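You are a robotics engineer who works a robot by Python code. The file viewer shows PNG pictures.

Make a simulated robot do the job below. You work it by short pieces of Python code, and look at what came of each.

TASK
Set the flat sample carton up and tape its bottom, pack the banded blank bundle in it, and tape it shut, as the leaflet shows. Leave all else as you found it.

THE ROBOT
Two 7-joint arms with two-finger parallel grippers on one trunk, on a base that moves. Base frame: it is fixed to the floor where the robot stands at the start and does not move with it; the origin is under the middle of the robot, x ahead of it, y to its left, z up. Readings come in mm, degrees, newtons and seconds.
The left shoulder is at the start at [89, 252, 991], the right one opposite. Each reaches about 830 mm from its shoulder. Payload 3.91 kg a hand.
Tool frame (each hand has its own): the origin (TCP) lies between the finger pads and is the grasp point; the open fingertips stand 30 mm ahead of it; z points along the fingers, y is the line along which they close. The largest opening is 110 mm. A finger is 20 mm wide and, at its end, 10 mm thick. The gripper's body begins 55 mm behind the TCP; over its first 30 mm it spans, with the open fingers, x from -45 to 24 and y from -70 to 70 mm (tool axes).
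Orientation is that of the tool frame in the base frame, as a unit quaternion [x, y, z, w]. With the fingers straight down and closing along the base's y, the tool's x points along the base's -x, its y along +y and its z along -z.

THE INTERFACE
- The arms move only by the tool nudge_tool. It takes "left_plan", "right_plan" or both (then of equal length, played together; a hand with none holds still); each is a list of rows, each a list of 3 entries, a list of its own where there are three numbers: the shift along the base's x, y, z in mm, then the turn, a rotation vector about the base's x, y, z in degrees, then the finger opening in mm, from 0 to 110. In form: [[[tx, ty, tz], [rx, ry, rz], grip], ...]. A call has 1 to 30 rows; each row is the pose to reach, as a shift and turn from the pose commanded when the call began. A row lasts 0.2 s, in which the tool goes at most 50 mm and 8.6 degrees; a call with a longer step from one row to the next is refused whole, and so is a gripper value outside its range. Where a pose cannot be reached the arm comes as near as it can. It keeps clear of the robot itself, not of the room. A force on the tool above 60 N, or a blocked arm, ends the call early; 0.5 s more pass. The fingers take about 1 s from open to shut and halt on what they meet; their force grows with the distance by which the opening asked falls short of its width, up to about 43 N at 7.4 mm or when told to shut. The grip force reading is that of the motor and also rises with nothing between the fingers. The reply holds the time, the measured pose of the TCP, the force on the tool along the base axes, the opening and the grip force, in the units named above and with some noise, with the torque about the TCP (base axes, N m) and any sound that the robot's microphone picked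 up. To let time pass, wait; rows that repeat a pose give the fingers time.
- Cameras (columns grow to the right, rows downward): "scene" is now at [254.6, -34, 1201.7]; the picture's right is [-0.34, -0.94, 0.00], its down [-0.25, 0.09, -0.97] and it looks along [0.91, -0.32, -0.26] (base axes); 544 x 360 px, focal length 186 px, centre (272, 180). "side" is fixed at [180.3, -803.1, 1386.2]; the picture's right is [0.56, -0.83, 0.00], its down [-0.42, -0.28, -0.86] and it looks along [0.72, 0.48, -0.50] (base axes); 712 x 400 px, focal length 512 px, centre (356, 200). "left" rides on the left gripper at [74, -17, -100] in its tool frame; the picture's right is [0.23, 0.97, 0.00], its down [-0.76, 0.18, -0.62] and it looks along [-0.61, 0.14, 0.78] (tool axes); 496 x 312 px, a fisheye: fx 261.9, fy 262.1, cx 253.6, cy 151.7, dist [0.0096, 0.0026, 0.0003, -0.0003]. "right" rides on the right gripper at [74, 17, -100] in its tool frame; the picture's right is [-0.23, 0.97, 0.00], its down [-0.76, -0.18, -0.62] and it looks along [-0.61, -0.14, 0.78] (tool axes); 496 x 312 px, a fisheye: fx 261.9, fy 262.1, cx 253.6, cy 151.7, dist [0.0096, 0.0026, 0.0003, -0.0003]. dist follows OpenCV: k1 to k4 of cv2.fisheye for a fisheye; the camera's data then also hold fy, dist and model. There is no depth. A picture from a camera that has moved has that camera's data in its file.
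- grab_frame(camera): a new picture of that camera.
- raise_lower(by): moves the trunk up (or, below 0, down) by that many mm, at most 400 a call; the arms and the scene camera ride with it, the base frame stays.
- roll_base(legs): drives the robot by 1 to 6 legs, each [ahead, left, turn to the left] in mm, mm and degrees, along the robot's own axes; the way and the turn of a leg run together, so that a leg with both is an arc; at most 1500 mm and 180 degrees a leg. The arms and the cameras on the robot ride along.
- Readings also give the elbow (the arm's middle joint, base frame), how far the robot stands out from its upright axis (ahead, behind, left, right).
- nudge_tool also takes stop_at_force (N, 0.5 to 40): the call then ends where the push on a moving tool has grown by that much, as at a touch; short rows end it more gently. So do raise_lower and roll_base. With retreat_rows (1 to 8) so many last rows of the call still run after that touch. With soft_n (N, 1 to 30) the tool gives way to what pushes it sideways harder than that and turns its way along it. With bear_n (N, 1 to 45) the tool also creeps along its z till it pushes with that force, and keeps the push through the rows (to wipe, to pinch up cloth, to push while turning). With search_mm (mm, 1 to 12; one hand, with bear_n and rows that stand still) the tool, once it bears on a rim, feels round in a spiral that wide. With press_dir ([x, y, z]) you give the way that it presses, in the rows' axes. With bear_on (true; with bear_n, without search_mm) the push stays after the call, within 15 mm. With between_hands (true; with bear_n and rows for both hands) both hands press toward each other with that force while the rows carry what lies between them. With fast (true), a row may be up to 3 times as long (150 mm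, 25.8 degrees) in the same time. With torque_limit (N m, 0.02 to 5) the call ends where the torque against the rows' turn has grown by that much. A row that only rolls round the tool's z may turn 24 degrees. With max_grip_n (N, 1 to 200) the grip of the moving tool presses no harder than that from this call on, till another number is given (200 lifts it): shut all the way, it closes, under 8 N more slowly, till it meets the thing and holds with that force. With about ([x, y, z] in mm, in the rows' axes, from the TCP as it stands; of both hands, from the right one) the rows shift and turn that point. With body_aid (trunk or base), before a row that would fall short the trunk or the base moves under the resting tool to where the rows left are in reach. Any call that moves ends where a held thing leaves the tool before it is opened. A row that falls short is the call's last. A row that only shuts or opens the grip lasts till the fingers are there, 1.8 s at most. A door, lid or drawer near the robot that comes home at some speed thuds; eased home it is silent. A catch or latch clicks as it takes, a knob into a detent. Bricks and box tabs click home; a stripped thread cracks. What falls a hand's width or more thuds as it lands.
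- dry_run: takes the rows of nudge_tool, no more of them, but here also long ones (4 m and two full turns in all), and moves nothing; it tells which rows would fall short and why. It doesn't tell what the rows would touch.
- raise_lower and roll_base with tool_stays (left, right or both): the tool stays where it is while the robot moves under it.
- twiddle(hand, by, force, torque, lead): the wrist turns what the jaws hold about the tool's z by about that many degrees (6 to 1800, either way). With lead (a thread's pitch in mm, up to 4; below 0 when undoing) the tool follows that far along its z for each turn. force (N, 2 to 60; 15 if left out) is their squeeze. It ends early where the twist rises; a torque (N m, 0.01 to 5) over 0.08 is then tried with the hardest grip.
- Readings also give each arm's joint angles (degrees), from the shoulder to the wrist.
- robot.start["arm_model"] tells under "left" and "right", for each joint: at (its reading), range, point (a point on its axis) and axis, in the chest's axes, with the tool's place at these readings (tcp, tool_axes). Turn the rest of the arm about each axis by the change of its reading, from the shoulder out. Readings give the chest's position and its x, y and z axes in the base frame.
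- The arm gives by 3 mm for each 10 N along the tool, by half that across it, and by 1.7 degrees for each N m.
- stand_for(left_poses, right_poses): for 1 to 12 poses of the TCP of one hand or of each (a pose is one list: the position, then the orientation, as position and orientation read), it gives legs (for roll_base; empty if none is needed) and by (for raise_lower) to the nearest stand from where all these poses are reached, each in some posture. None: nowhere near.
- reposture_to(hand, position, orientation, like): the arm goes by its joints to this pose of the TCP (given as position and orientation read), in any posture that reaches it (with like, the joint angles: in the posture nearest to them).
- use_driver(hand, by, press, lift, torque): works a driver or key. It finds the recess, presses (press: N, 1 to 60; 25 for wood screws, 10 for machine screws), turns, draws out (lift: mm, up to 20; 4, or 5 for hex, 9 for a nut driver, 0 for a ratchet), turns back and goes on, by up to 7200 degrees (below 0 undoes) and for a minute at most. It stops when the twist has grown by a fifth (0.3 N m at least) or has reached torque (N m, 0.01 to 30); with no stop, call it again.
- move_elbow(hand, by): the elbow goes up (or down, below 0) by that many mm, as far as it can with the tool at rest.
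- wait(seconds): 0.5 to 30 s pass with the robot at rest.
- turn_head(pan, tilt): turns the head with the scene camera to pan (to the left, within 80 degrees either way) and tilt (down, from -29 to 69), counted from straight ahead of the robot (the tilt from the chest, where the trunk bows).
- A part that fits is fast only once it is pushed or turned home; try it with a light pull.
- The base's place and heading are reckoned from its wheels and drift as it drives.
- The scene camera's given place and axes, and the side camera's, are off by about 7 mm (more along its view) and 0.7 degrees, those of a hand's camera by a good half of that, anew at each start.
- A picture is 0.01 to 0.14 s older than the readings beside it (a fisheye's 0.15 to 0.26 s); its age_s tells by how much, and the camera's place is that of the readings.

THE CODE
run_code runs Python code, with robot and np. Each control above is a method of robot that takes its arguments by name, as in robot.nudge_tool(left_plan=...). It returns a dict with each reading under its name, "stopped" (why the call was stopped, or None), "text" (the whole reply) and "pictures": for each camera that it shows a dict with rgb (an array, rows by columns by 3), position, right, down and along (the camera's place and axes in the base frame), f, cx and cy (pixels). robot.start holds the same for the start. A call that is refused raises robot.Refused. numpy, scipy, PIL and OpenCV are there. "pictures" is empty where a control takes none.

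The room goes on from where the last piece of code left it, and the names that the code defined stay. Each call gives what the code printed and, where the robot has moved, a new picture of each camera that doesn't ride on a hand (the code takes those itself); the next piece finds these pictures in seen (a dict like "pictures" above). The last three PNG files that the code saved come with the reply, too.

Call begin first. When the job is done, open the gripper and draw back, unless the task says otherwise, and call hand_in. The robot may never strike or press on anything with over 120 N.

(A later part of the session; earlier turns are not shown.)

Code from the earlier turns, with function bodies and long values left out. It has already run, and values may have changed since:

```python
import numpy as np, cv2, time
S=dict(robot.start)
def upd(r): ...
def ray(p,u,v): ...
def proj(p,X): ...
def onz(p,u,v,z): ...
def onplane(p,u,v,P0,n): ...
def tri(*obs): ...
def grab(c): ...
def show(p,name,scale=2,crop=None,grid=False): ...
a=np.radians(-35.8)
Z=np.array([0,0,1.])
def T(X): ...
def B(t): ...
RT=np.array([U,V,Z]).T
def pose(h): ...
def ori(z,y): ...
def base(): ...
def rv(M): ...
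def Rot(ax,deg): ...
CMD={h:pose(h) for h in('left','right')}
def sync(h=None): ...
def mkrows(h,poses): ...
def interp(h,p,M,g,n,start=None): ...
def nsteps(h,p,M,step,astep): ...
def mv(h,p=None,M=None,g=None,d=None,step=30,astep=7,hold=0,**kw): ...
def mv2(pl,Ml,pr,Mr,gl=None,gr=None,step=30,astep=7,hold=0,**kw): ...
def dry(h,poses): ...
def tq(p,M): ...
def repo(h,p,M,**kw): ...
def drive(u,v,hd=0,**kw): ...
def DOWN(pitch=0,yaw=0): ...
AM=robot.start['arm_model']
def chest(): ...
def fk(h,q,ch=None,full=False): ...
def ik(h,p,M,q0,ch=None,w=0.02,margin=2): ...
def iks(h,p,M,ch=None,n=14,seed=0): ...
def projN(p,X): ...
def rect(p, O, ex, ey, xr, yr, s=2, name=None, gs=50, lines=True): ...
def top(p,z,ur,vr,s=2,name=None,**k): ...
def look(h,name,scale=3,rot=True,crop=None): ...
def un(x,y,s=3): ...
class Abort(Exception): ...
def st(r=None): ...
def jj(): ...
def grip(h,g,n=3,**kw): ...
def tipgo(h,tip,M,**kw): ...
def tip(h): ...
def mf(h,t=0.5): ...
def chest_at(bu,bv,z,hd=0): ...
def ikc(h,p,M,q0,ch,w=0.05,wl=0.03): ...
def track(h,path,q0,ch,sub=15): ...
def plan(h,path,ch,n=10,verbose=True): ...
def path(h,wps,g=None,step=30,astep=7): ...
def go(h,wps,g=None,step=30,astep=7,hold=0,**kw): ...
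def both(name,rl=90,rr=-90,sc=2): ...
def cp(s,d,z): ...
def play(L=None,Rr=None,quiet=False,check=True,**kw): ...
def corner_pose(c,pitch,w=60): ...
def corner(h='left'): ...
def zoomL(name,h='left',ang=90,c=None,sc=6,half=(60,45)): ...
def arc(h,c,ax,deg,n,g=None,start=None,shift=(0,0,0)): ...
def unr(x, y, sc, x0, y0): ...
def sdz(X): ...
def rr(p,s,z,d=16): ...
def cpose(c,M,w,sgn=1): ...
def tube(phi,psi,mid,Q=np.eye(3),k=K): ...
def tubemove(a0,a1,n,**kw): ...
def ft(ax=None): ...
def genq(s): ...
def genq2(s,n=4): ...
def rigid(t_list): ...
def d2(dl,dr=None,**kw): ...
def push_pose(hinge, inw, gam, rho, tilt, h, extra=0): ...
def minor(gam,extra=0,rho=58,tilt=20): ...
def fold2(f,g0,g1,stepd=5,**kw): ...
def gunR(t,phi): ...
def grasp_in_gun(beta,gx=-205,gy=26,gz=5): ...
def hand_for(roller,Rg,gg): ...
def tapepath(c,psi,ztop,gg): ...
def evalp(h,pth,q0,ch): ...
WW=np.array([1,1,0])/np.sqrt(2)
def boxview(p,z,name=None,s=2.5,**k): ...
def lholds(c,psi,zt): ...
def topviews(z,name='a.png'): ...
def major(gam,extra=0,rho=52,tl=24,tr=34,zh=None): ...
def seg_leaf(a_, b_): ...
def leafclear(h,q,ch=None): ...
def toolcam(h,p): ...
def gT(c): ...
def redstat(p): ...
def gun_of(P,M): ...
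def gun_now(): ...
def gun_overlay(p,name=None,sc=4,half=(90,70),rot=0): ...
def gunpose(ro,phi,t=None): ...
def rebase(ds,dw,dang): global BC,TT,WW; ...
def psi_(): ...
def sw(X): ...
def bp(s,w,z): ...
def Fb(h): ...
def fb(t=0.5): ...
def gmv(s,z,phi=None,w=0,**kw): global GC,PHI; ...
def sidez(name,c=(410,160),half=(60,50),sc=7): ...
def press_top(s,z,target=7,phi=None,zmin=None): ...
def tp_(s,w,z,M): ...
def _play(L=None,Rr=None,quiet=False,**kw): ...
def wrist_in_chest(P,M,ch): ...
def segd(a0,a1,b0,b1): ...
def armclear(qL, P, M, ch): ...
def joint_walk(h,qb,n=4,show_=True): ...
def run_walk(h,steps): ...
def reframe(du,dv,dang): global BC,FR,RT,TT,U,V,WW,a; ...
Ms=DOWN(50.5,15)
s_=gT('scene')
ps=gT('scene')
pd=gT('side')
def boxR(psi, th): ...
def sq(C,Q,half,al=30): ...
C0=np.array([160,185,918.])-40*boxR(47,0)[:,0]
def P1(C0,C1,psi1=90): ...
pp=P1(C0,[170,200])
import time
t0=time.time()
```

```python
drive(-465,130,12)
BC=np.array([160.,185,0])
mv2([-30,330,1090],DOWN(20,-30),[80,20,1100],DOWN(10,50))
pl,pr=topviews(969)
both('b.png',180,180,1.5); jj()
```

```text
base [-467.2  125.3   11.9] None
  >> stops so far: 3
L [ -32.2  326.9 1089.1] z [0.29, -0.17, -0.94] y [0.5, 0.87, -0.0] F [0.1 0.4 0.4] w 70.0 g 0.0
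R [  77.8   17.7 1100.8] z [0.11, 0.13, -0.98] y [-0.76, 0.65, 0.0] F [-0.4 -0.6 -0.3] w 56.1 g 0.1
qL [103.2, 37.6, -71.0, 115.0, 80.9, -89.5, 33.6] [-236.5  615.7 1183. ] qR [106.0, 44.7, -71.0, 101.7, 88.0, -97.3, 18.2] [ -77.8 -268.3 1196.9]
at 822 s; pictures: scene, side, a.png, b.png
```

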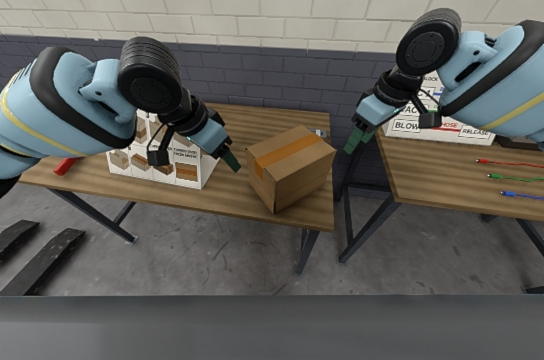

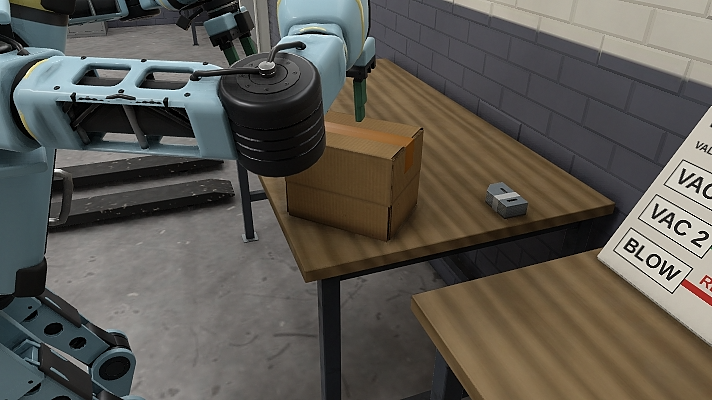

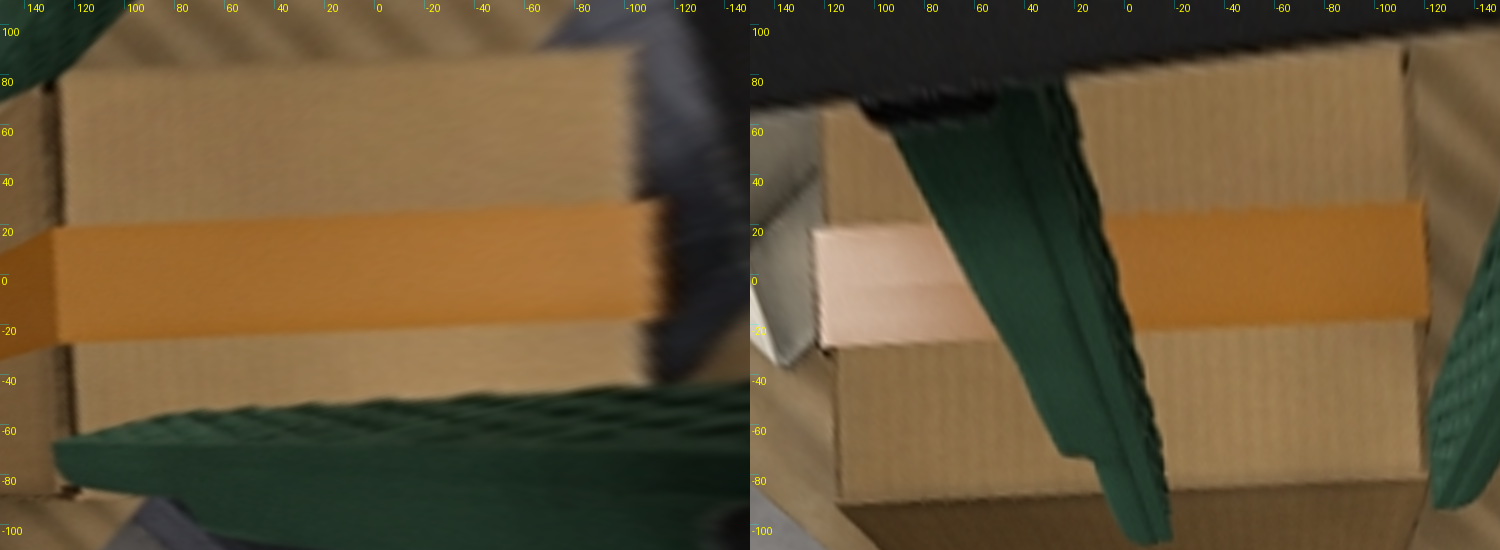

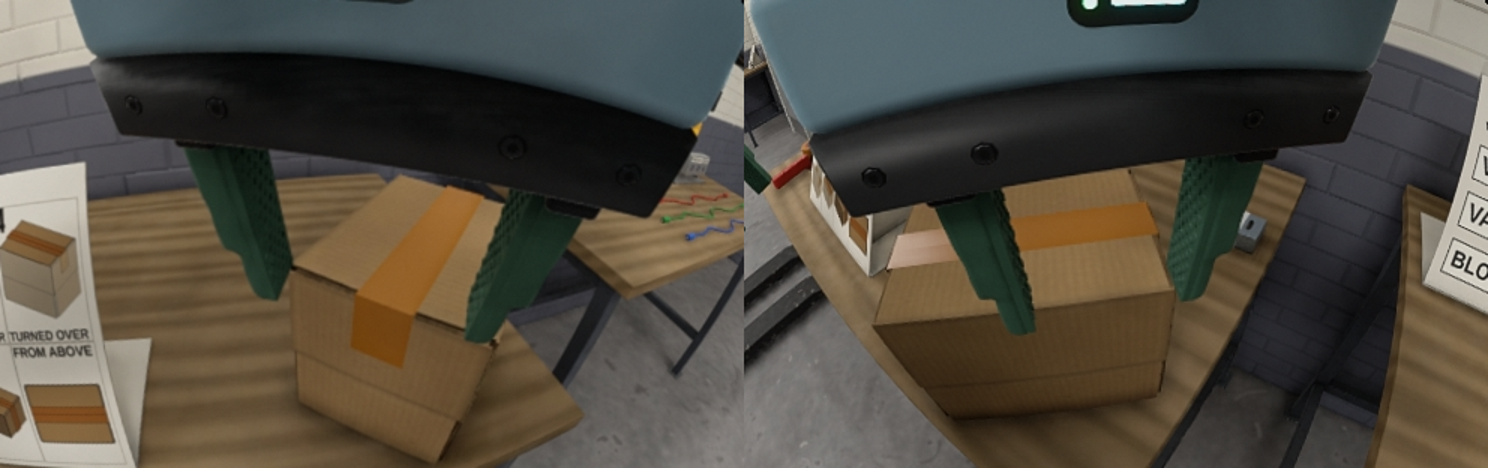

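```python
rebase(3,1,2.3)
Q0=boxR(45,0); C0=BC+Z*918-40*Q0[:,0]
r=upd(robot.raise_lower(by=1100-chest()[0][2],tool_stays='both')); sync(); st(r); print(chest()[0])
pre=sq(C0+Z*120,Q0,175)
pp=[pre,sq(C0,Q0,165),sq(C0,Q0,121),sq(C0+Z*72,Q0,121),sq([140,195,990],boxR(90,0),121),sq([140,195,990],boxR(90,45),121),sq([140,195,990],boxR(90,90),121),sq([140,195,906],boxR(90,90),121)]
res={h:plan(h,[x[i] for x in pp],chest(),n=8,verbose=2) for i,h in enumerate(('left','right'))}
jj()
```

```text
BC [158.7 187.9   0. ] psi 44.96
  >> stops so far: 3
L [ -31.6  328.1 1090.2] z [0.29, -0.17, -0.94] y [0.5, 0.87, -0.0] F [-0.1  0.  -0.5] w 70.0 g 0.1
R [  77.7   17.7 1100.7] z [0.11, 0.14, -0.98] y [-0.76, 0.65, 0.0] F [ 0.5 -1.1  0.2] w 56.1 g 0.1
[-411.5  137.2 1096.3]
left err 0.1 margin 6
    [ 57   2 -51 138 -47 -88 -57] [6. 0.] [-285.  409.  794.]
    [ 46  12 -58 128 -57 -76 -35] [16.  0.] [-355.  453.  771.]
    [ 50   6 -58 120 -57 -75 -34] [24.  0.] [-328.  422.  776.]
    [ 56   1 -56 125 -51 -82 -45] [19.  0.] [-288.  404.  792.]
    [ 81  41 -56 110  16 -20 -44] [17.  0.] [-278.  628.  928.]
    [107  38 -65 100  75 -56 -56] [33.  0.] [-217.  625. 1031.]
    [120  18 -68  55 104 -94 -61] [21.  0.] [-143.  526. 1091.]
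    [112  19 -70  58 101 -87 -64] [28.  0.] [-149.  534. 1046.]
left err 428.3 margin 1
    [ 57   2 -52 138 133  88 124] [6. 0.] [-285.  410.  795.]
    [ 46  12 -58 128 123  76 145] [16.  0.] [-355.  453.  772.]
    [ 50   6 -58 120 123  75 146] [24.  0.] [-327.  423.  776.]
    [ 56   2 -56 125 129  82 135] [19.  0.] [-287.  404.  793.]
    [ 88  45 -69 110 163  19 171] [ 1. 25.] [-273.  642.  957.]
    [ 78  39 -67 113 163  34 171] [  1. 298.] [-281.  616.  908.]
    [125 -22  75  34 131 114  77] [  1. 428.] [-115.  354. 1117.]
    [106 -22  46  43 159 114  78] [ 1. 32.] [-120.  346. 1028.]
right err 0.1 margin 12
    [ 95  49 -54  71 -29  49  12] [66.  0.] [ -78. -291. 1001.]
    [ 83  44 -51  65 -26  51  -3] [63.  0.] [ -91. -273.  945.]
    [ 80  46 -52  77 -26  42  -2] [67.  0.] [-103. -285.  938.]
    [ 87  50 -54  82 -28  39   8] [62.  0.] [ -95. -300.  973.]
    [ 88  61 -72 131 -18 -50  -2] [13.  0.] [-127. -342.  991.]
    [110  58 -71 123  58 -60 -21] [12.  0.] [ -95. -328. 1059.]
    [115  45 -65  90 102 -85 -33] [30.  0.] [ -50. -265. 1072.]
    [106  47 -68  92  98 -77 -36] [38.  0.] [ -59. -274. 1035.]
right err 0.1 margin 12
    [118  53 -95  71   8  46 -10] [52.  0.] [ -73. -303. 1074.]
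    [104  49 -91  65  12  49 -24] [56.  0.] [ -71. -286. 1014.]
    [102  52 -90  77  13  40 -27] [57.  0.] [ -80. -298. 1012.]
    [111  55 -93  82  11  37 -18] [54.  0.] [ -82. -311. 1050.]
    [ 71  56 -53 131 -13 -47 -16] [13.  0.] [-145. -333.  940.]
    [ 95  54 -52 123  56 -69 -28] [12.  0.] [ -93. -313. 1007.]
    [106  41 -52  90  95 -93 -31] [22.  0.] [ -45. -249. 1037.]
    [ 97  43 -54  92  91 -85 -35] [30.  0.] [ -60. -261.  999.]
qL [125.0, 34.2, -61.1, 112.9, 93.5, -101.7, 37.4] [-197.8  608.  1120.9] qR [127.0, 41.9, -62.7, 99.8, 96.9, -110.7, 22.3] [ -45.3 -250.6 1128.6]
at 824 s; pictures: scene, side
```

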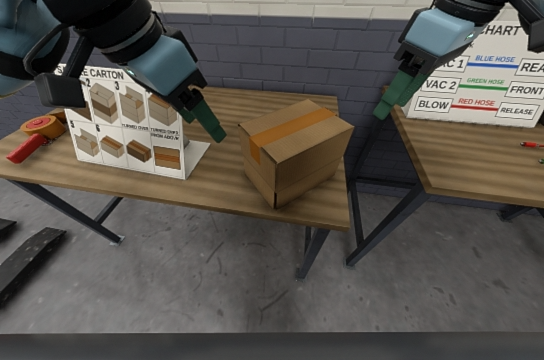

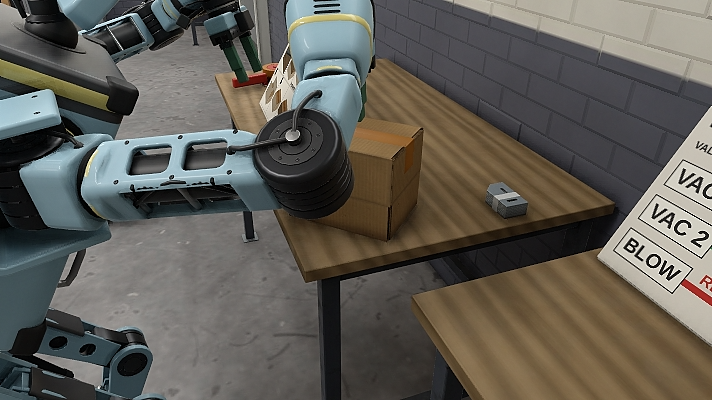

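```python
pre=sq(C0+Z*130,Q0,175); 
preL=sq(C0+Z*60,Q0,185)[0]
try:
    mv2(*preL,*pre[1],gl=60,gr=60)
except Abort as e: print(e)
jj()
```

```text
>> stops so far: 3
L [-32.4 292.3 976.9] z [0.97, 0.25, 0.0] y [-0.0, -0.0, 1.0] F [-1.  -0.6  0.4] w 60.0 g 0.0
R [ 255.5    4.4 1048.6] z [0.26, 0.97, 0.0] y [0.0, 0.0, -1.0] F [-0.1 -0.5  0.3] w 59.9 g 0.1
qL [150.8, -4.4, -137.5, 136.7, 27.9, -115.2, 64.6] [-143.3  404.  1231.6] qR [86.3, 41.5, -31.7, 71.1, 129.1, -56.1, -156.2] [ -75.9 -264.4  958.7]
at 828 s; pictures: scene, side
```

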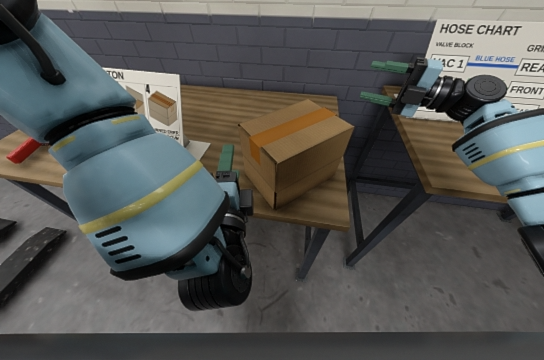

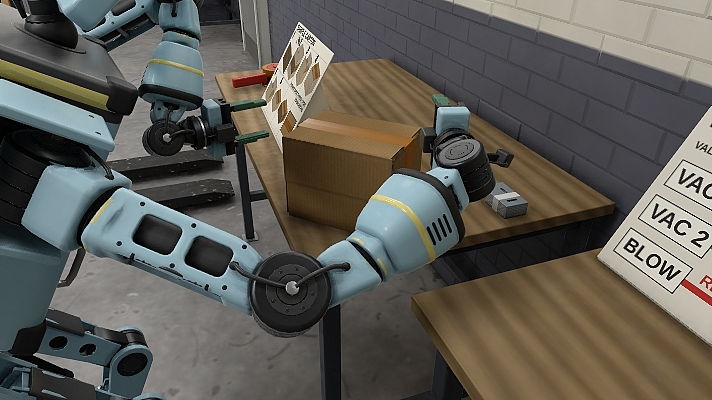

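```python
r=upd(robot.move_elbow(hand='left',by=-400)); sync('left'); st(r); jj()
qb=ik('right',*pre[1],np.array([95,49,-54,71,-29,49,12.]))[0]; print(qb)
qa=np.array(S['right_joint angles'])
for t in np.linspace(0,1,7):
    P,M=fk('right',qa+(qb-qa)*t); print(round(t,2),P,P+30*M[:,2],P+M@np.array([74,17,-100]))
```

```text
>> left hand out of reach, approached as far as the arm can: row 1
  >> stops so far: 3
L [-32.1 292.1 976.9] z [0.97, 0.25, -0.0] y [0.0, -0.0, 1.0] F [0.3 0.2 0.4] w 60.0 g 0.1
R [ 255.8    4.3 1048.2] z [0.26, 0.97, -0.0] y [0.0, -0.0, -1.0] F [-0.   1.   0.8] w 59.9 g 0.0
qL [150.8, -4.3, -137.4, 136.7, 27.9, -115.2, 64.5] [-143.3  404.  1231.6] qR [86.3, 41.6, -31.7, 71.1, 129.1, -56.0, -156.1] [ -79.1 -264.8  961.6]
[ 96.4  49.2 -54.3  71.  -29.4  49.   13.4]
0.0 [ 256.     5.2 1048.2] [ 263.8   34.2 1048.2] [ 301.6 -110.6 1031.6]
0.17 [ 327.6  -31.8 1019.8] [ 346.6   -9.1 1015.1] [ 316.6 -156.6 1010.9]
0.33 [ 371.5  -78.8 1040.4] [ 397.4  -63.8 1038.8] [ 319.9 -191.5 1020.3]
0.5 [ 377.   -97.2 1090.4] [ 403.7  -85.1 1096.6] [ 322.1 -200.4 1044.6]
0.67 [ 348.2  -72.8 1127.9] [ 370.4  -56.7 1140.1] [ 323.7 -180.8 1068.7]
0.83 [ 301.5  -25.4 1116.2] [ 316.3   -1.5 1126.7] [ 317.7 -141.  1070. ]
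1.0 [ 256.1    4.3 1048. ] [ 263.8   33.3 1048. ] [ 301.6 -111.4 1031. ]
at 829 s; pictures: scene, side
```

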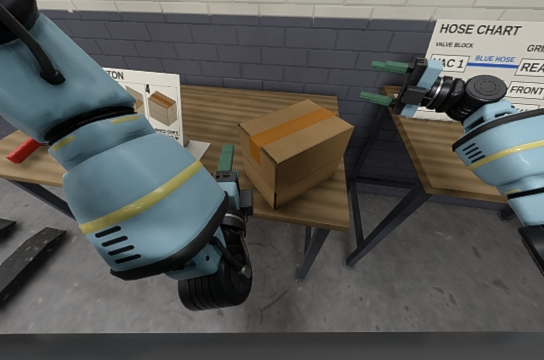

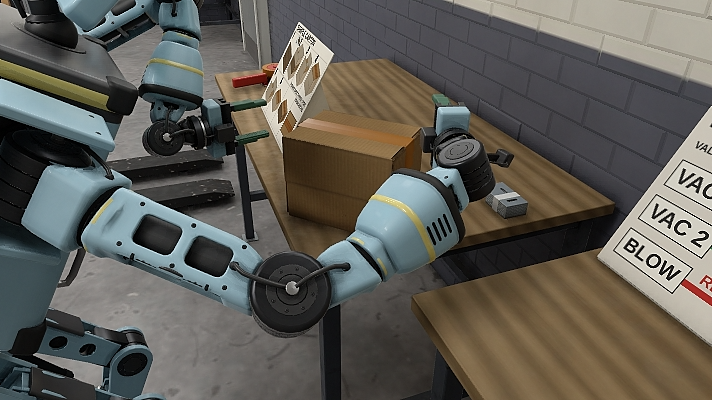

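```python
ps=gT('scene'); print('chart bl',onz(ps,405,112,780), 'bench corner',onz(ps,430,193,780))
qbL=ik('left',*preL,np.array([50,12,-58,130,-57,-78,-40.]))[0]; print(qbL)
qa=np.array(S['left_joint angles'])
for t in np.linspace(0,1,7):
    P,M,pts=fk('left',qa+(qbL-qa)*t,None,True); print(round(t,2),P,P+30*M[:,2],P+M@np.array([74,-17,-100]),pts[3])
```

```text
chart bl [ 668.2 -276.9  780. ] bench corner [ 176.6 -237.4  780. ]
[ 50.4  10.7 -55.5 136.7 -51.  -83.  -45.2]
0.0 [-31.2 293.2 977.2] [ -2.2 300.9 977.2] [-146.8  339.4  960.4] [-146.5  404.1 1232.6]
0.17 [-66.1 191.3 929.5] [-36.9 189.7 922.7] [-164.3  269.5  931.1] [-119.4  419.8 1146.5]
0.33 [-97.1 117.  939. ] [-69.6 108.  931.2] [-175.5  214.9  934. ] [-116.6  432.  1056. ]
0.5 [-99.7  90.7 978.7] [-72.5  79.  973.9] [-170.1  192.3  956.1] [-138.4  440.6  967.9]
0.67 [ -74.1  118.8 1011.6] [ -45.5  109.8 1010.3] [-151.5  210.9  975.7] [-183.4  446.1  888.6]
0.83 [ -42.1  192.4 1012. ] [ -12.2  190.7 1012.3] [-137.8  265.8  976.9] [-248.6  449.1  824. ]
1.0 [-32.  292.3 978. ] [ -3.  300.1 978. ] [-147.7  337.9  961. ] [-329.5  450.3  779.5]
at 829 s; pictures: none, as the robot has not moved
```

```python
mv('right',d=[0,0,50],quiet=True)
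r=upd(robot.roll_base(legs=[[-100,0,0]])); sync(); print(base())
qb=ik('right',*CMD['right'],np.array([95,49,-54,71,-29,49,12.]))[0]
run_walk('right',joint_walk('right',qb,3,False))
run_walk('left',joint_walk('left',qbL,3,False))
st(); jj()
```

```text
(np.float64(-564.7666195984167), np.float64(107.12872418501627), np.float64(12.0))
[104.0, 51.0, -59.4, 72.4, -27.9, 47.6, 17.8]
[154.3, -7.5, -138.7, 136.9, 31.8, -112.7, 68.9]
L [-129.6  272.   978. ] z [0.97, 0.26, -0.0] y [0.0, 0.0, 1.0] F [-0.2  0.6  0. ] w 60.0 g 0.0
R [ 157.7  -14.8 1096.2] z [0.26, 0.97, 0.0] y [0.0, 0.0, -1.0] F [ 0.1 -0.5 -0.7] w 59.9 g 0.0
qL [154.3, -7.5, -138.7, 136.9, 31.8, -112.7, 68.9] [-252.5  363.  1248.9] qR [104.3, 51.0, -59.5, 72.4, -27.9, 47.6, 18.0] [-170.8 -317.2 1031.4]
at 843 s; pictures: scene, side
```

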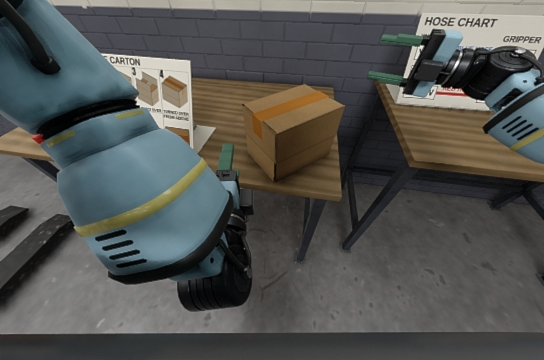

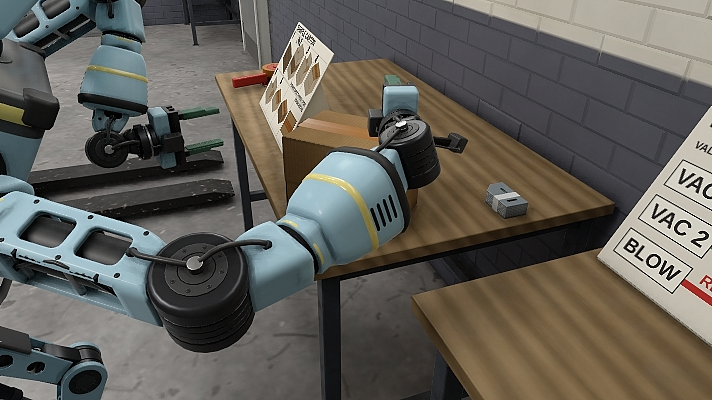

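```python
print(T([180.3,-803.1,1386.2]),T([0,0,0]),np.degrees(a)); print([k for k in S.keys()]); print(S['text'][:1500])
upd(robot.turn_head(pan=-70,tilt=55)); show(gT('scene'),'a.png',2.5); upd(robot.turn_head(pan=0,tilt=50))
```

```text
[-294.8 -783.8 1386.2] [-866.1 -191.3    0. ] -31.3
['stopped', 'text', 'clock', 'left_position', 'left_orientation', 'left_wrist_force', 'left_torque', 'left_width', 'left_grip_force', 'left_joint angles', 'left_elbow', 'right_position', 'right_orientation', 'right_wrist_force', 'right_torque', 'right_width', 'right_grip_force', 'right_joint angles', 'right_elbow', 'trunk travel left (down, up)', 'robot x, y, heading', 'stands out', 'chest position', 'chest axes', 'head pan, tilt', 'pictures', 'arm_model', "left joints allow a turn about the tool's z of", 'right hand out of reach, approached as far as the arm can', "right joints allow a turn about the tool's z of", 'stopped in row 12 (right hand)', 'left hand out of reach, approached as far as the arm can', 'stops so far', 'stopped in leg 1', 'stopped in row 4 (right hand)', 'left_mean force', 'right_mean force', 'stopped in row 8 (right hand)', 'stopped in row 21 (right hand)', 'stopped in row 9 (left hand)', 'stopped in row 19 (left hand)', 'heard', 'stopped in row 7 (right hand)', 'stopped (right hand)', 'cut short', 'the left forearm leant on something, up to 21 N', 'the left forearm leant on something, up to 9 N', 'the left forearm leant on something, up to 7 N']
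clock: 843.0
left_position: [870.0, 13.2, 978.0]
left_orientation: [0.567, 0.425, 0.424, 0.565]
left_wrist_force: [0.1, 0.6, 0.0]
left_torque: [0.01, -0.03, 0.03]
left_width: 60.0
left_grip_force: 0.0
left_joint angles: [154.3, -7.5, -138.7, 136.9, 31.8, -112.7, 68.9]
left_elbow: [812.2, 154.8, 1248.9]
right_position: [966.5, -381.1, 1096.2]
right_orientation: [-0.65, 0.278, -0.279, 0.65]
right_wrist_force: [-0.2, -0.5, -0.7]
right_torque: [-0.04, -0.05, -0.02]
right_width: 59.9
right_grip_force: 0.0
right_joint angles: [104.3, 51.0, -59.5, 72.4, -27.9, 47.6, 18.0]
right_elbow: [528.7, -468.9, 1031.4]
trunk travel left (down, up): [-350.0, 164.0]
robot x, y, heading: [412.1, 98.5, -19.3]
stands out: [719.0, 307.0, 314.0, 569.0]
chest position: [464.1, 76.6, 1096.2]
chest axes: [[0.8103, -0.2838, -0.5127], [0.3306, 0.9438, 0.0], [0.4839, -0.1695, 0.8586]]
head pan, tilt: [0.1, 49.9]
stops so far: 3
at 847 s; pictures: scene, side, a.png
```

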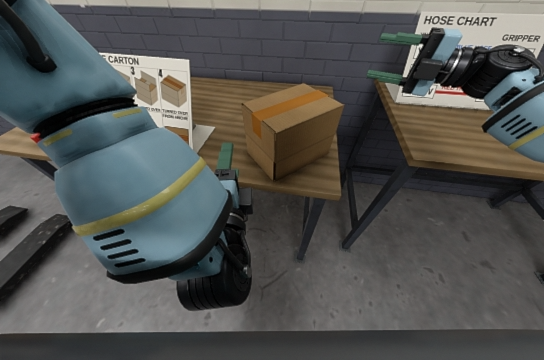

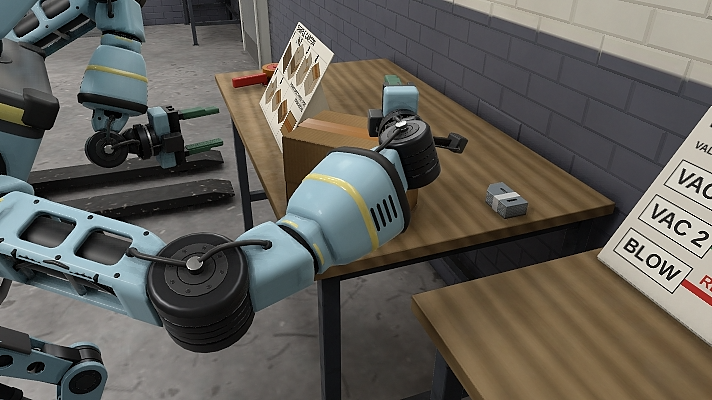

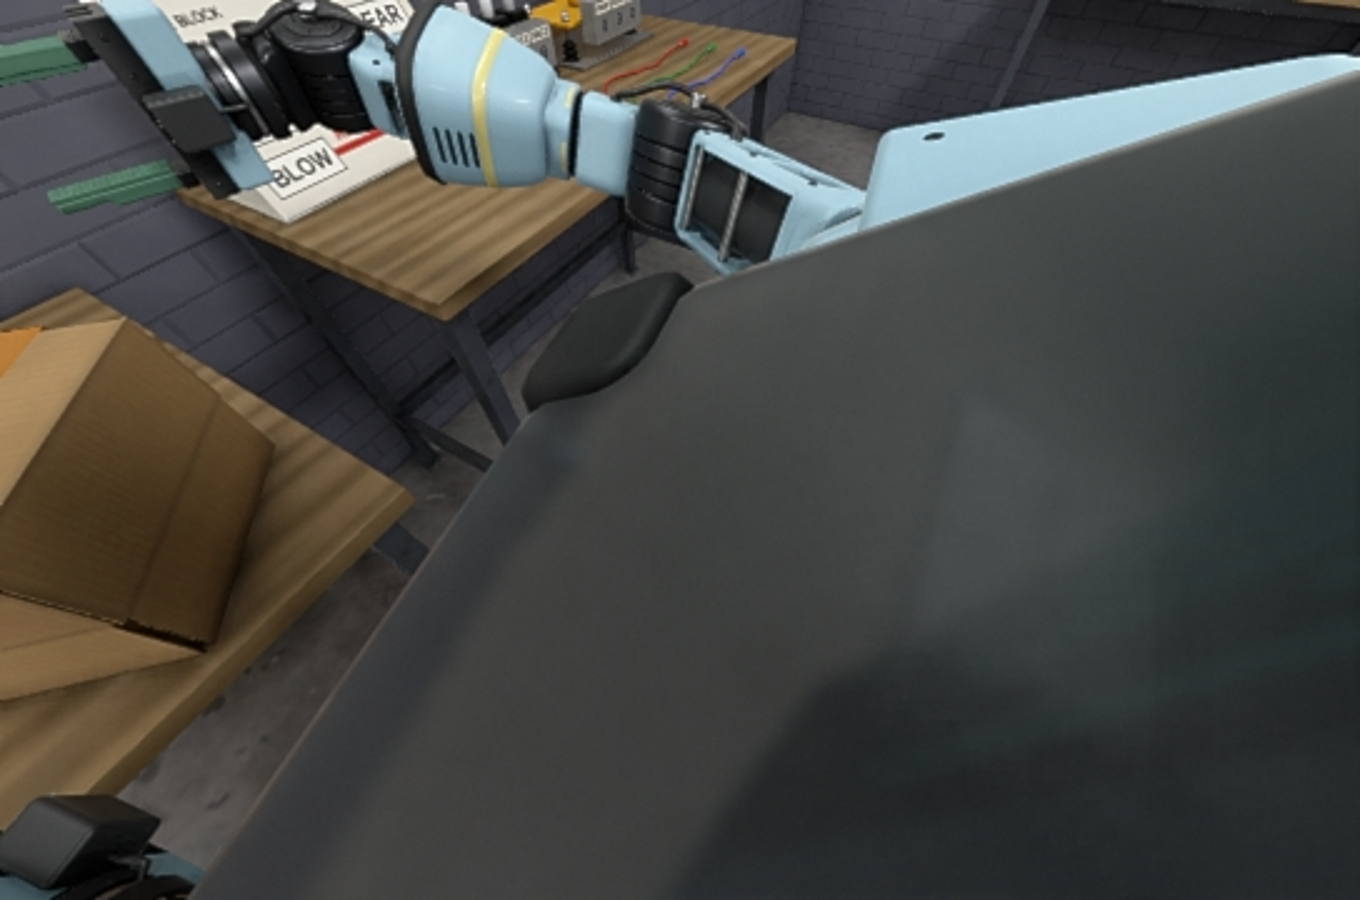

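```python
def relto(pm,src,dst):
    # the pose that has, from stand dst, the same place relative to the robot as pm has from stand src
    Q=Rot(Z,dst[2]-src[2]); return (np.array([dst[0],dst[1],0])+Q@(pm[0]-np.array([src[0],src[1],0])),Q@pm[1])
ST=(-305,-205,40)
pp=[sq(C0+Z*130,Q0,175),sq(C0,Q0,165),sq(C0,Q0,121),sq(C0+Z*72,Q0,121)]+[sq([C0[0],C0[1],990],boxR(45,t),121) for t in(45,90)]+[sq([C0[0]+20,C0[1]+20,906],boxR(45,90),121)]
ch=chest_at(ST[0],ST[1],1096,ST[2])
res={h:plan(h,[x[i] for x in pp],ch,n=8,verbose=2) for i,h in enumerate(('left','right'))}
for i in(0,1): print([wrist_in_chest(*x[i],ch).round().tolist() for x in pp])
```

```text
left err 0.1 margin 6
    [  48    2    4  138   32  -69 -102] [6. 0.] [-319.  132.  779.]
    [  29    4    1  129   39  -43 -116] [15.  0.] [-407.   68.  753.]
    [  30    0   -6  128   30  -42 -113] [16.  0.] [-385.   50.  753.]
    [  39   -1   -6  134   23  -55 -103] [10.  0.] [-344.   83.  762.]
    [  68   11  -11  126   36 -105  -60] [9. 0.] [-272.  224.  846.]
    [  96   28  -35   94   84 -106  -30] [7. 0.] [-281.  327.  984.]
    [ 91  30 -43  88  82 -95 -39] [20.  0.] [-299.  326.  962.]
left err 0.1 margin 6
    [ 49  28  -9 138  27 -55 -75] [6. 0.] [-411.  231.  815.]
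    [ 31  26 -13 129  21 -31 -82] [15.  0.] [-472.  164.  784.]
    [ 33  18 -17 128  14 -34 -84] [16.  0.] [-433.  137.  768.]
    [ 42  17 -16 134  16 -49 -81] [10.  0.] [-393.  166.  779.]
    [ 71  19 -17 126  41 -99 -52] [9. 0.] [-300.  260.  863.]
    [  97   30  -38   94   86 -104  -29] [11.  0.] [-287.  332.  992.]
    [ 92  31 -45  88  83 -94 -38] [21.  0.] [-301.  329.  967.]
right err 0.2 margin 17
    [ 130   68 -109  127  -25  -25   24] [17.  0.] [ 220. -483. 1102.]
    [ 110   62 -109  119  -56  -34   42] [25.  0.] [ 229. -453. 1043.]
    [ 110   56 -111  121  -48  -40   34] [23.  0.] [ 238. -416. 1040.]
    [ 122   58 -112  126  -33  -38   28] [18.  0.] [ 239. -427. 1083.]
    [ 151   51 -122  117   77  -27  -29] [17.  0.] [ 227. -403. 1190.]
    [ 140   37 -105   82  130  -71  -56] [26.  0.] [ 234. -312. 1173.]
    [ 131   33 -107   76  128  -66  -63] [36.  0.] [ 239. -285. 1131.]
right err 0.1 margin 17
    [ 76  63 -45 127  21 -24 -36] [17.  0.] [ 203. -480.  980.]
    [ 51  51 -36 119   4 -14 -41] [25.  0.] [ 152. -476.  888.]
    [ 53  45 -39 121   1 -20 -43] [23.  0.] [ 146. -444.  865.]
    [ 63  49 -41 126  11 -29 -43] [18.  0.] [ 179. -437.  902.]
    [ 91  47 -47 117  67 -66 -47] [17.  0.] [ 232. -379.  987.]
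    [109  33 -56  82  99 -96 -45] [19.  0.] [ 239. -284. 1047.]
    [103  30 -59  76  94 -89 -53] [26.  0.] [ 231. -275. 1012.]
[[284.0, 276.0, 109.0], [350.0, 266.0, -3.0], [353.0, 222.0, -1.0], [317.0, 222.0, 61.0], [298.0, 227.0, 202.0], [384.0, 238.0, 314.0], [451.0, 241.0, 256.0]]
[[328.0, -309.0, 135.0], [393.0, -299.0, 22.0], [389.0, -255.0, 20.0], [353.0, -255.0, 82.0], [334.0, -251.0, 223.0], [420.0, -239.0, 335.0], [487.0, -237.0, 277.0]]
at 847 s; pictures: none, as the robot has not moved
```

```python
ST=(-310,-230,43); now=base()
pre=sq(C0+Z*90+20*Q0[:,0],Q0,185)
tl,tr=[relto(x,ST,now) for x in pre]; print(tl[0],tr[0])
try: mv2(*tl,*tr)
except Abort as e: print(e)
jj()
```

```text
[ -38.4  416.4 1008. ] [  62.5   11.4 1008. ]
  >> stops so far: 3
L [ -38.7  418.1 1008.5] z [0.96, -0.27, 0.0] y [-0.0, -0.0, 1.0] F [-0.5  0.   0.1] w 60.0 g 0.0
R [  61.1   11.9 1007.3] z [0.72, 0.7, 0.0] y [0.0, -0.0, -1.0] F [-0.2  0.7 -0.4] w 59.9 g 0.0
qL [149.7, 53.5, -141.1, 125.3, -36.2, -46.8, 45.8] [-406.3  657.3 1167.6] qR [109.2, 67.3, -90.9, 119.5, -29.7, -21.9, 21.4] [-230.  -384.6 1053.3]
at 849 s; pictures: scene, side
```

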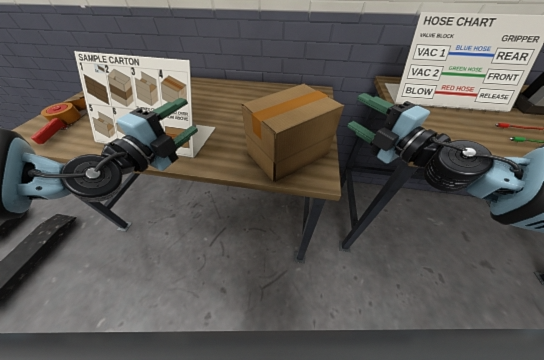

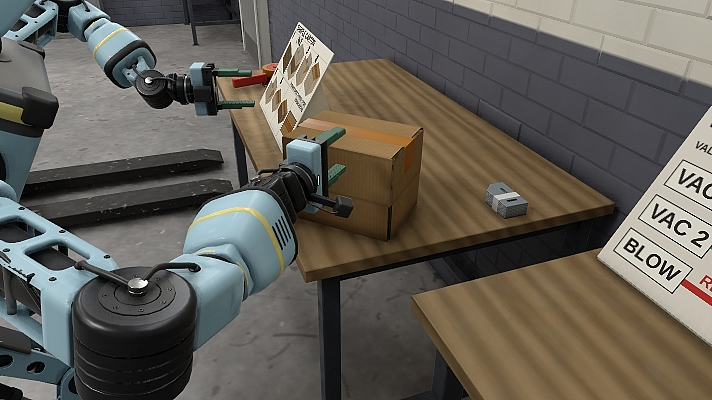

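```python
d2([0,0,70],quiet=True)
drive(-440,-350,43)
drive(*ST)
st(); jj()
pl,pr=topviews(969)
both('b.png',-90,90,1.5)
```

```text
base [-439.6 -347.    43.3] None
base [-309.8 -231.2   42.7] None
L [ -18.7  304.5 1078.5] z [0.97, 0.26, -0.0] y [0.0, -0.0, 1.0] F [-0.2  0.6 -0.2] w 60.0 g 0.1
R [ 277.2    6.5 1079. ] z [0.26, 0.97, 0.0] y [0.0, 0.0, -1.0] F [-0.1 -0.4  1.1] w 59.9 g 0.1
qL [154.1, 59.4, -131.1, 127.4, -19.8, -37.6, 32.0] [-488.1  318.4 1173.1] qR [128.4, 68.2, -100.4, 121.5, -10.6, -21.0, 12.0] [ 228.2 -485.5 1102.6]
at 858 s; pictures: scene, side, a.png, b.png
```

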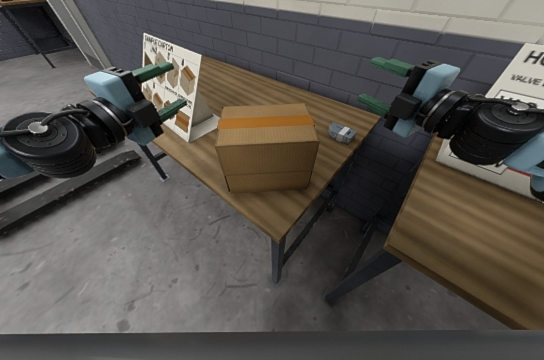

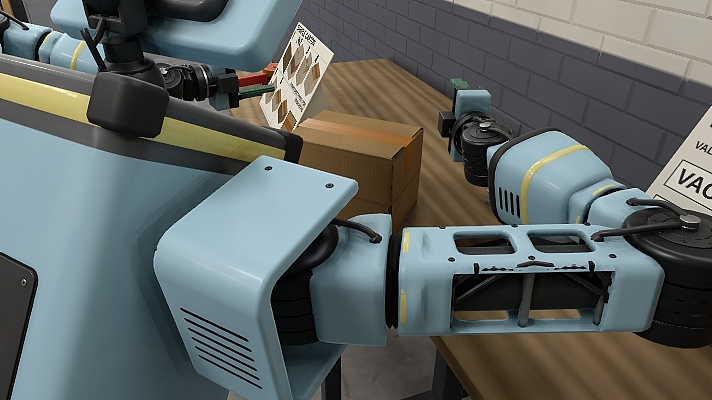

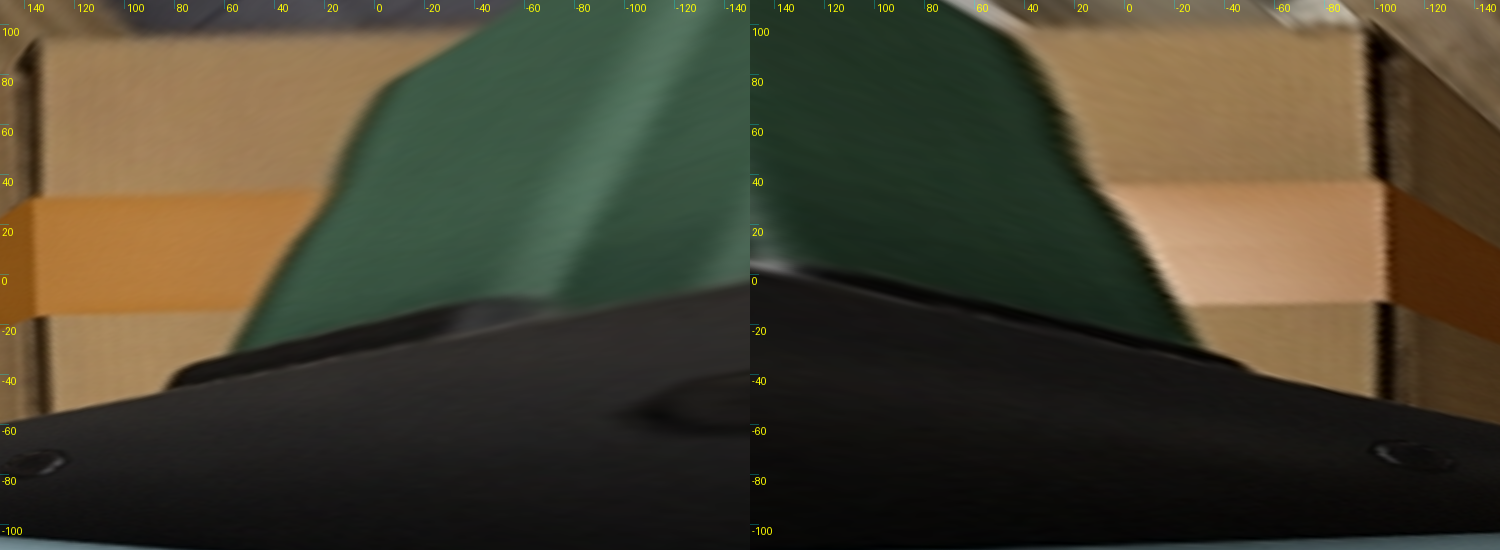

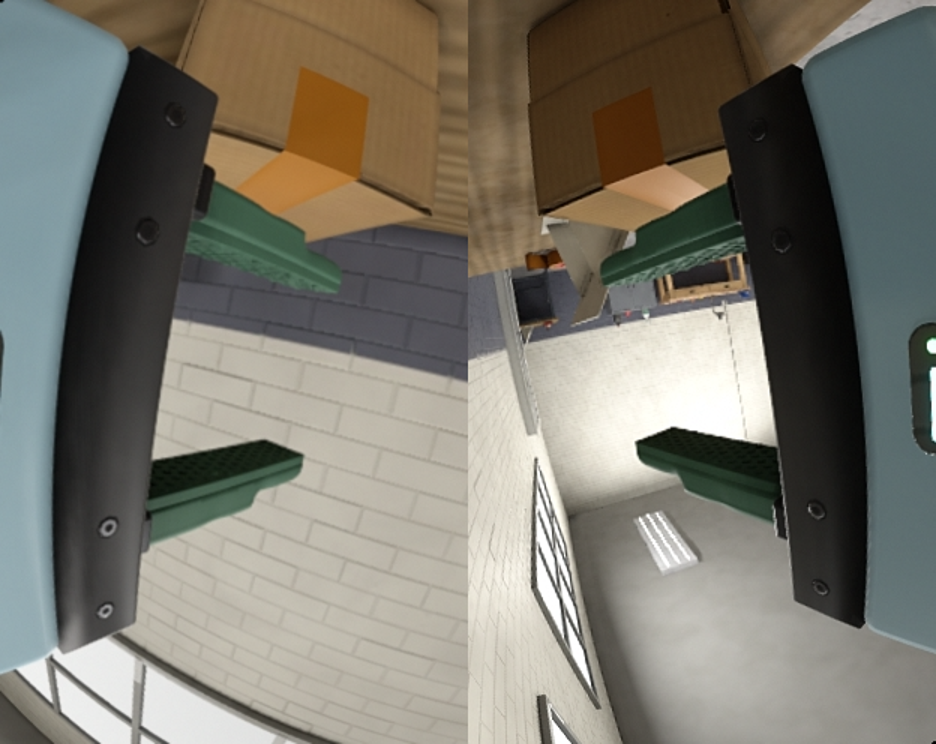

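```python
rebase(16,10,1.4)
PS=psi_(); Q0=boxR(PS,0); C0=BC+Z*918-42*Q0[:,0]
def sqgo(wps,step=20,astep=5,hold=0,g=60,run=True,**kw):
    # waypoints (C,psi,th,half) from the state SQ
    global SQ
    L=[];Rr=[]; cur=SQ
    for w_ in wps:
        w_=(np.array(w_[0],float),)+tuple(w_[1:])
        n=max(1,int(np.ceil(max(np.linalg.norm(w_[0]-cur[0])/step,abs(w_[1]-cur[1])/astep,abs(w_[2]-cur[2])/astep,abs(w_[3]-cur[3])/step))))
        for t in np.linspace(0,1,n+1)[1:]:
            x=[c+(d-c)*t for c,d in zip(cur,w_)]; l,r_=sq(x[0],boxR(x[1],x[2]),x[3]); L.append((*l,g)); Rr.append((*r_,g))
        cur=w_
    L+=[L[-1]]*hold; Rr+=[Rr[-1]]*hold
    if not run:
        k=max(1,int(np.ceil(len(L)/29))); return robot.dry_run(left_plan=mkrows('left',L[k-1::k]+[L[-1]]),right_plan=mkrows('right',Rr[k-1::k]+[Rr[-1]]))['text']
    r=play(L,Rr,**kw); SQ=cur; return r
mv2(*sq(C0+Z*120,Q0,155)[0],*sq(C0+Z*120,Q0,155)[1],quiet=True); SQ=(C0+Z*120,PS,0,155)
sqgo([(C0,PS,0,145)]); jj()
C1=BC+20*WW
print(sqgo([(C0,PS,0,119),(C0+Z*72,PS,0,119),(C1+Z*990,PS,90,119),(C1+Z*910,PS,90,119)],run=False))
both('b.png',90,-90,1.5)
```

```text
BC [154.4 206.3   0. ] psi 43.56
  >> stops so far: 3
L [-11.4 276.  917.6] z [0.96, 0.28, 0.0] y [-0.0, -0.0, 1.0] F [-0.7 -0.3  0.7] w 60.0 g 0.0
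R [233.7  42.9 918.2] z [0.23, 0.97, 0.0] y [0.0, 0.0, -1.0] F [-0.  -0.4 -1.1] w 59.9 g 0.0
qL [117.8, 54.1, -120.7, 121.8, -43.3, -52.3, 34.5] [-440.7  335.2 1064.3] qR [96.4, 57.1, -92.0, 115.4, -47.4, -30.7, 28.8] [ 232.6 -434.3 1002.7]
every row is in reach
at 861 s; pictures: scene, side, b.png
```

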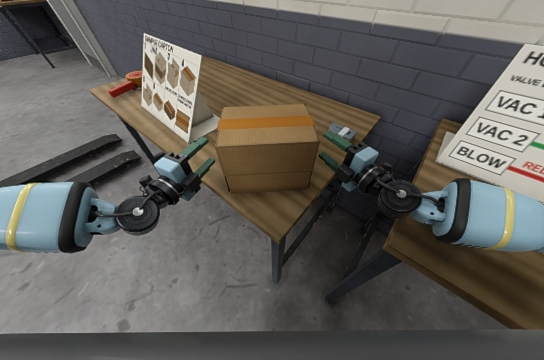

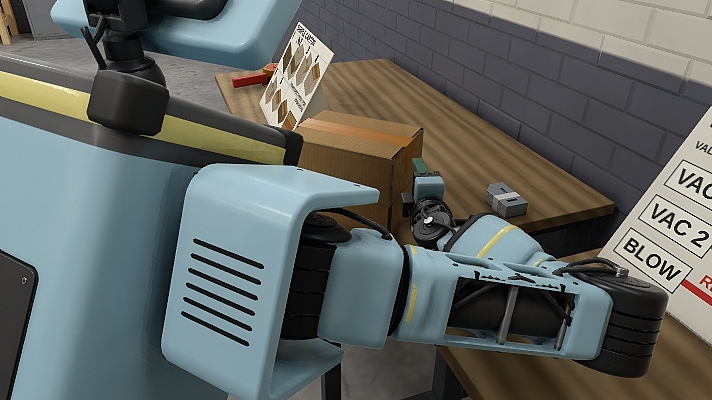

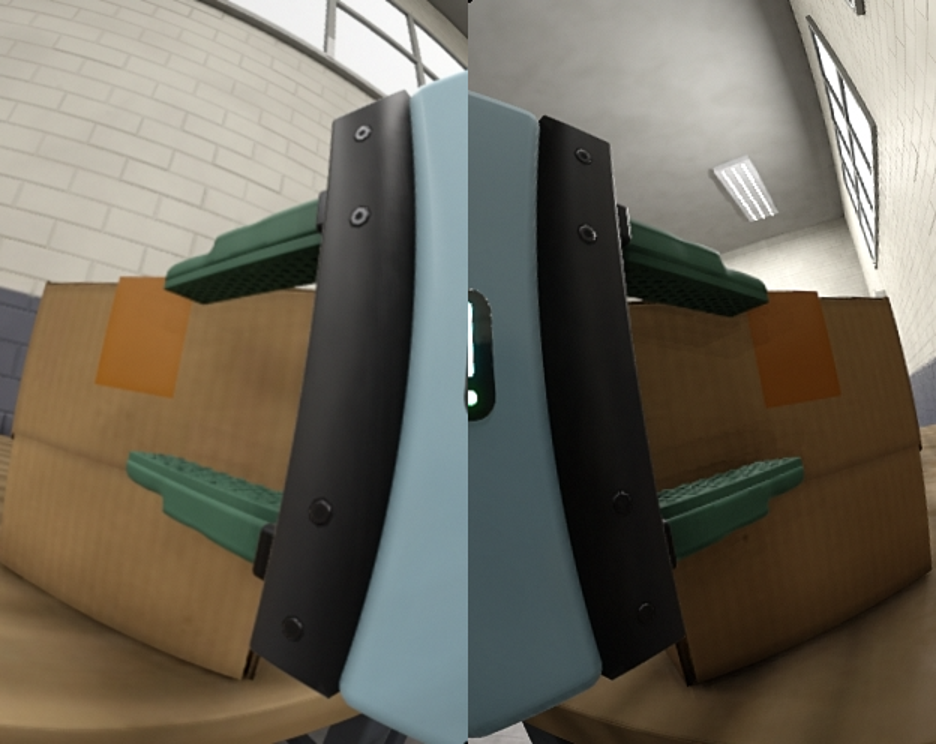

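```python
def fsq():
    upd(robot.wait(seconds=0.5)); Q=boxR(SQ[1],0); return [np.round(Q.T@(RT.T@np.array(S[h+'_mean force'])),1) for h in('left','right')]
for hf in (132,127,124,122,120.5,119,117.5,116):
    sqgo([(C0,PS,0,hf)],step=5,quiet=True,check=False); f=fsq(); print(hf,f)
    if (f[0][1]-f[1][1])/2>6: break
both('b.png',90,-90,1.5)
```

```text
132 [array([ 0.4, -0.4, -0.1]), array([0.1, 0. , 0. ])]
127 [array([-0.2,  0.1,  0.1]), array([-0.5,  0.2, -0.2])]
124 [array([ 0.,  0., -0.]), array([-0.1, -0.1,  0.4])]
122 [array([ 0.1,  2.5, -0.2]), array([ 0.3, -3.3, -0.1])]
120.5 [array([0.4, 4.8, 0.3]), array([ 0.3, -5.3, -0.1])]
119 [array([-0.1,  8.9, -0.2]), array([-0.4, -9. , -0.1])]
at 868 s; pictures: scene, side, b.png
```

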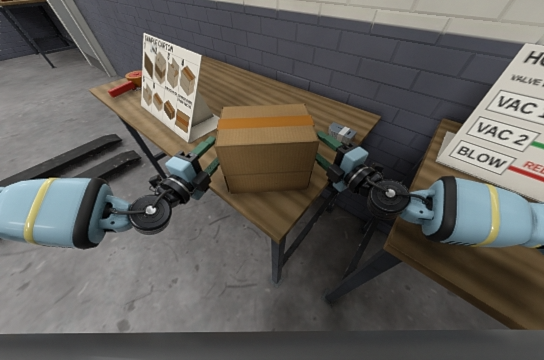

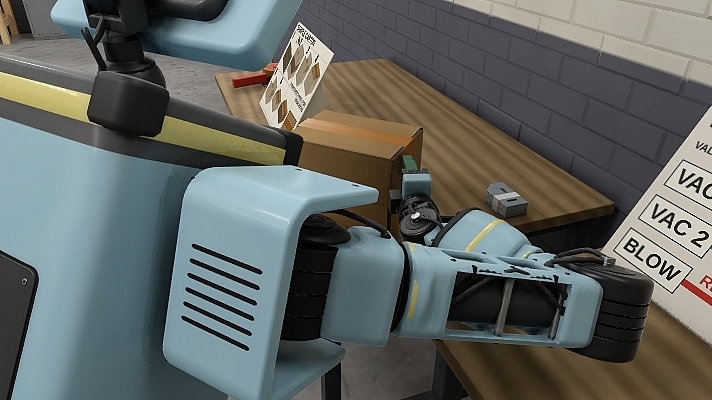

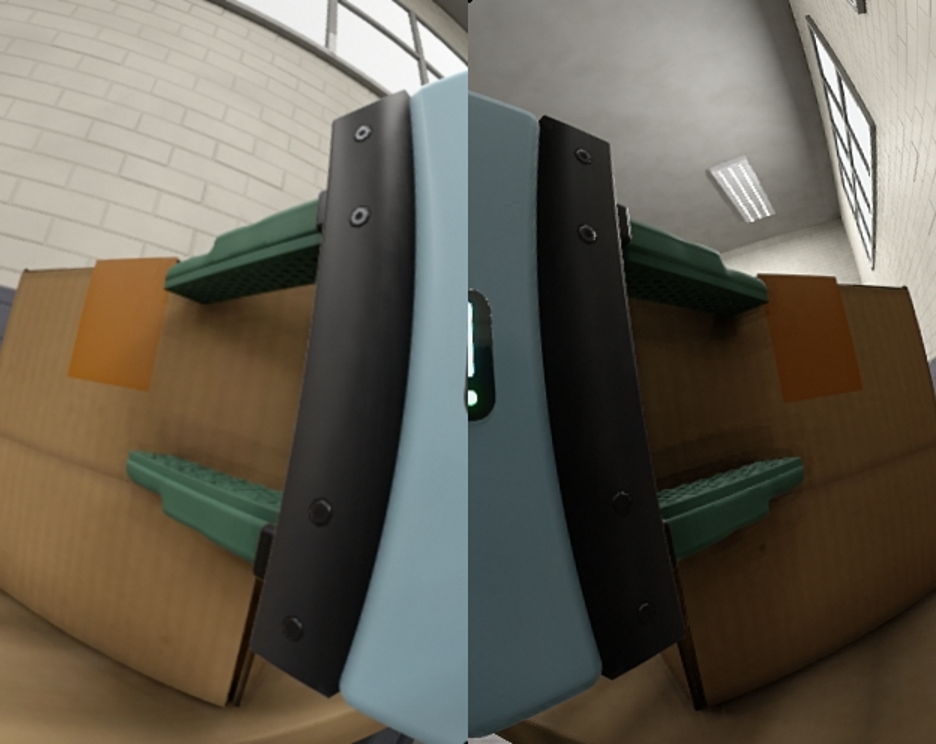

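```python
sqgo([(C0+Z*15,PS,0,119)],step=5,quiet=True); print(fsq())
sqgo([(C0+Z*72,PS,0,119)],step=10,quiet=True); print(fsq())
for t in(15,30):
    sqgo([(C0+(C1-C0*[1,1,0])*t/90+Z*72,PS,t,119)],astep=3,quiet=True); print(t,fsq())
jj(); both('b.png',90,-90,1.5)
```

```text
[array([0. , 8.7, 0.1]), array([ 0. , -8.6, -0. ])]
[array([ 0.1,  9. , -0. ]), array([-0.2, -9.6,  0.3])]
15 [array([-0.1,  8.3,  0.3]), array([-0.3, -8.4,  0.3])]
30 [array([-0.2,  8.8,  0.4]), array([-0.2, -7.5,  0. ])]
qL [150.2, 48.7, -125.2, 121.2, 27.2, -33.1, 12.9] [-426.2  322.8 1183. ] qR [145.9, 48.6, -120.7, 114.8, 36.3, -23.7, -1.9] [ 239.3 -383.  1165.4]
at 875 s; pictures: scene, side, b.png
```

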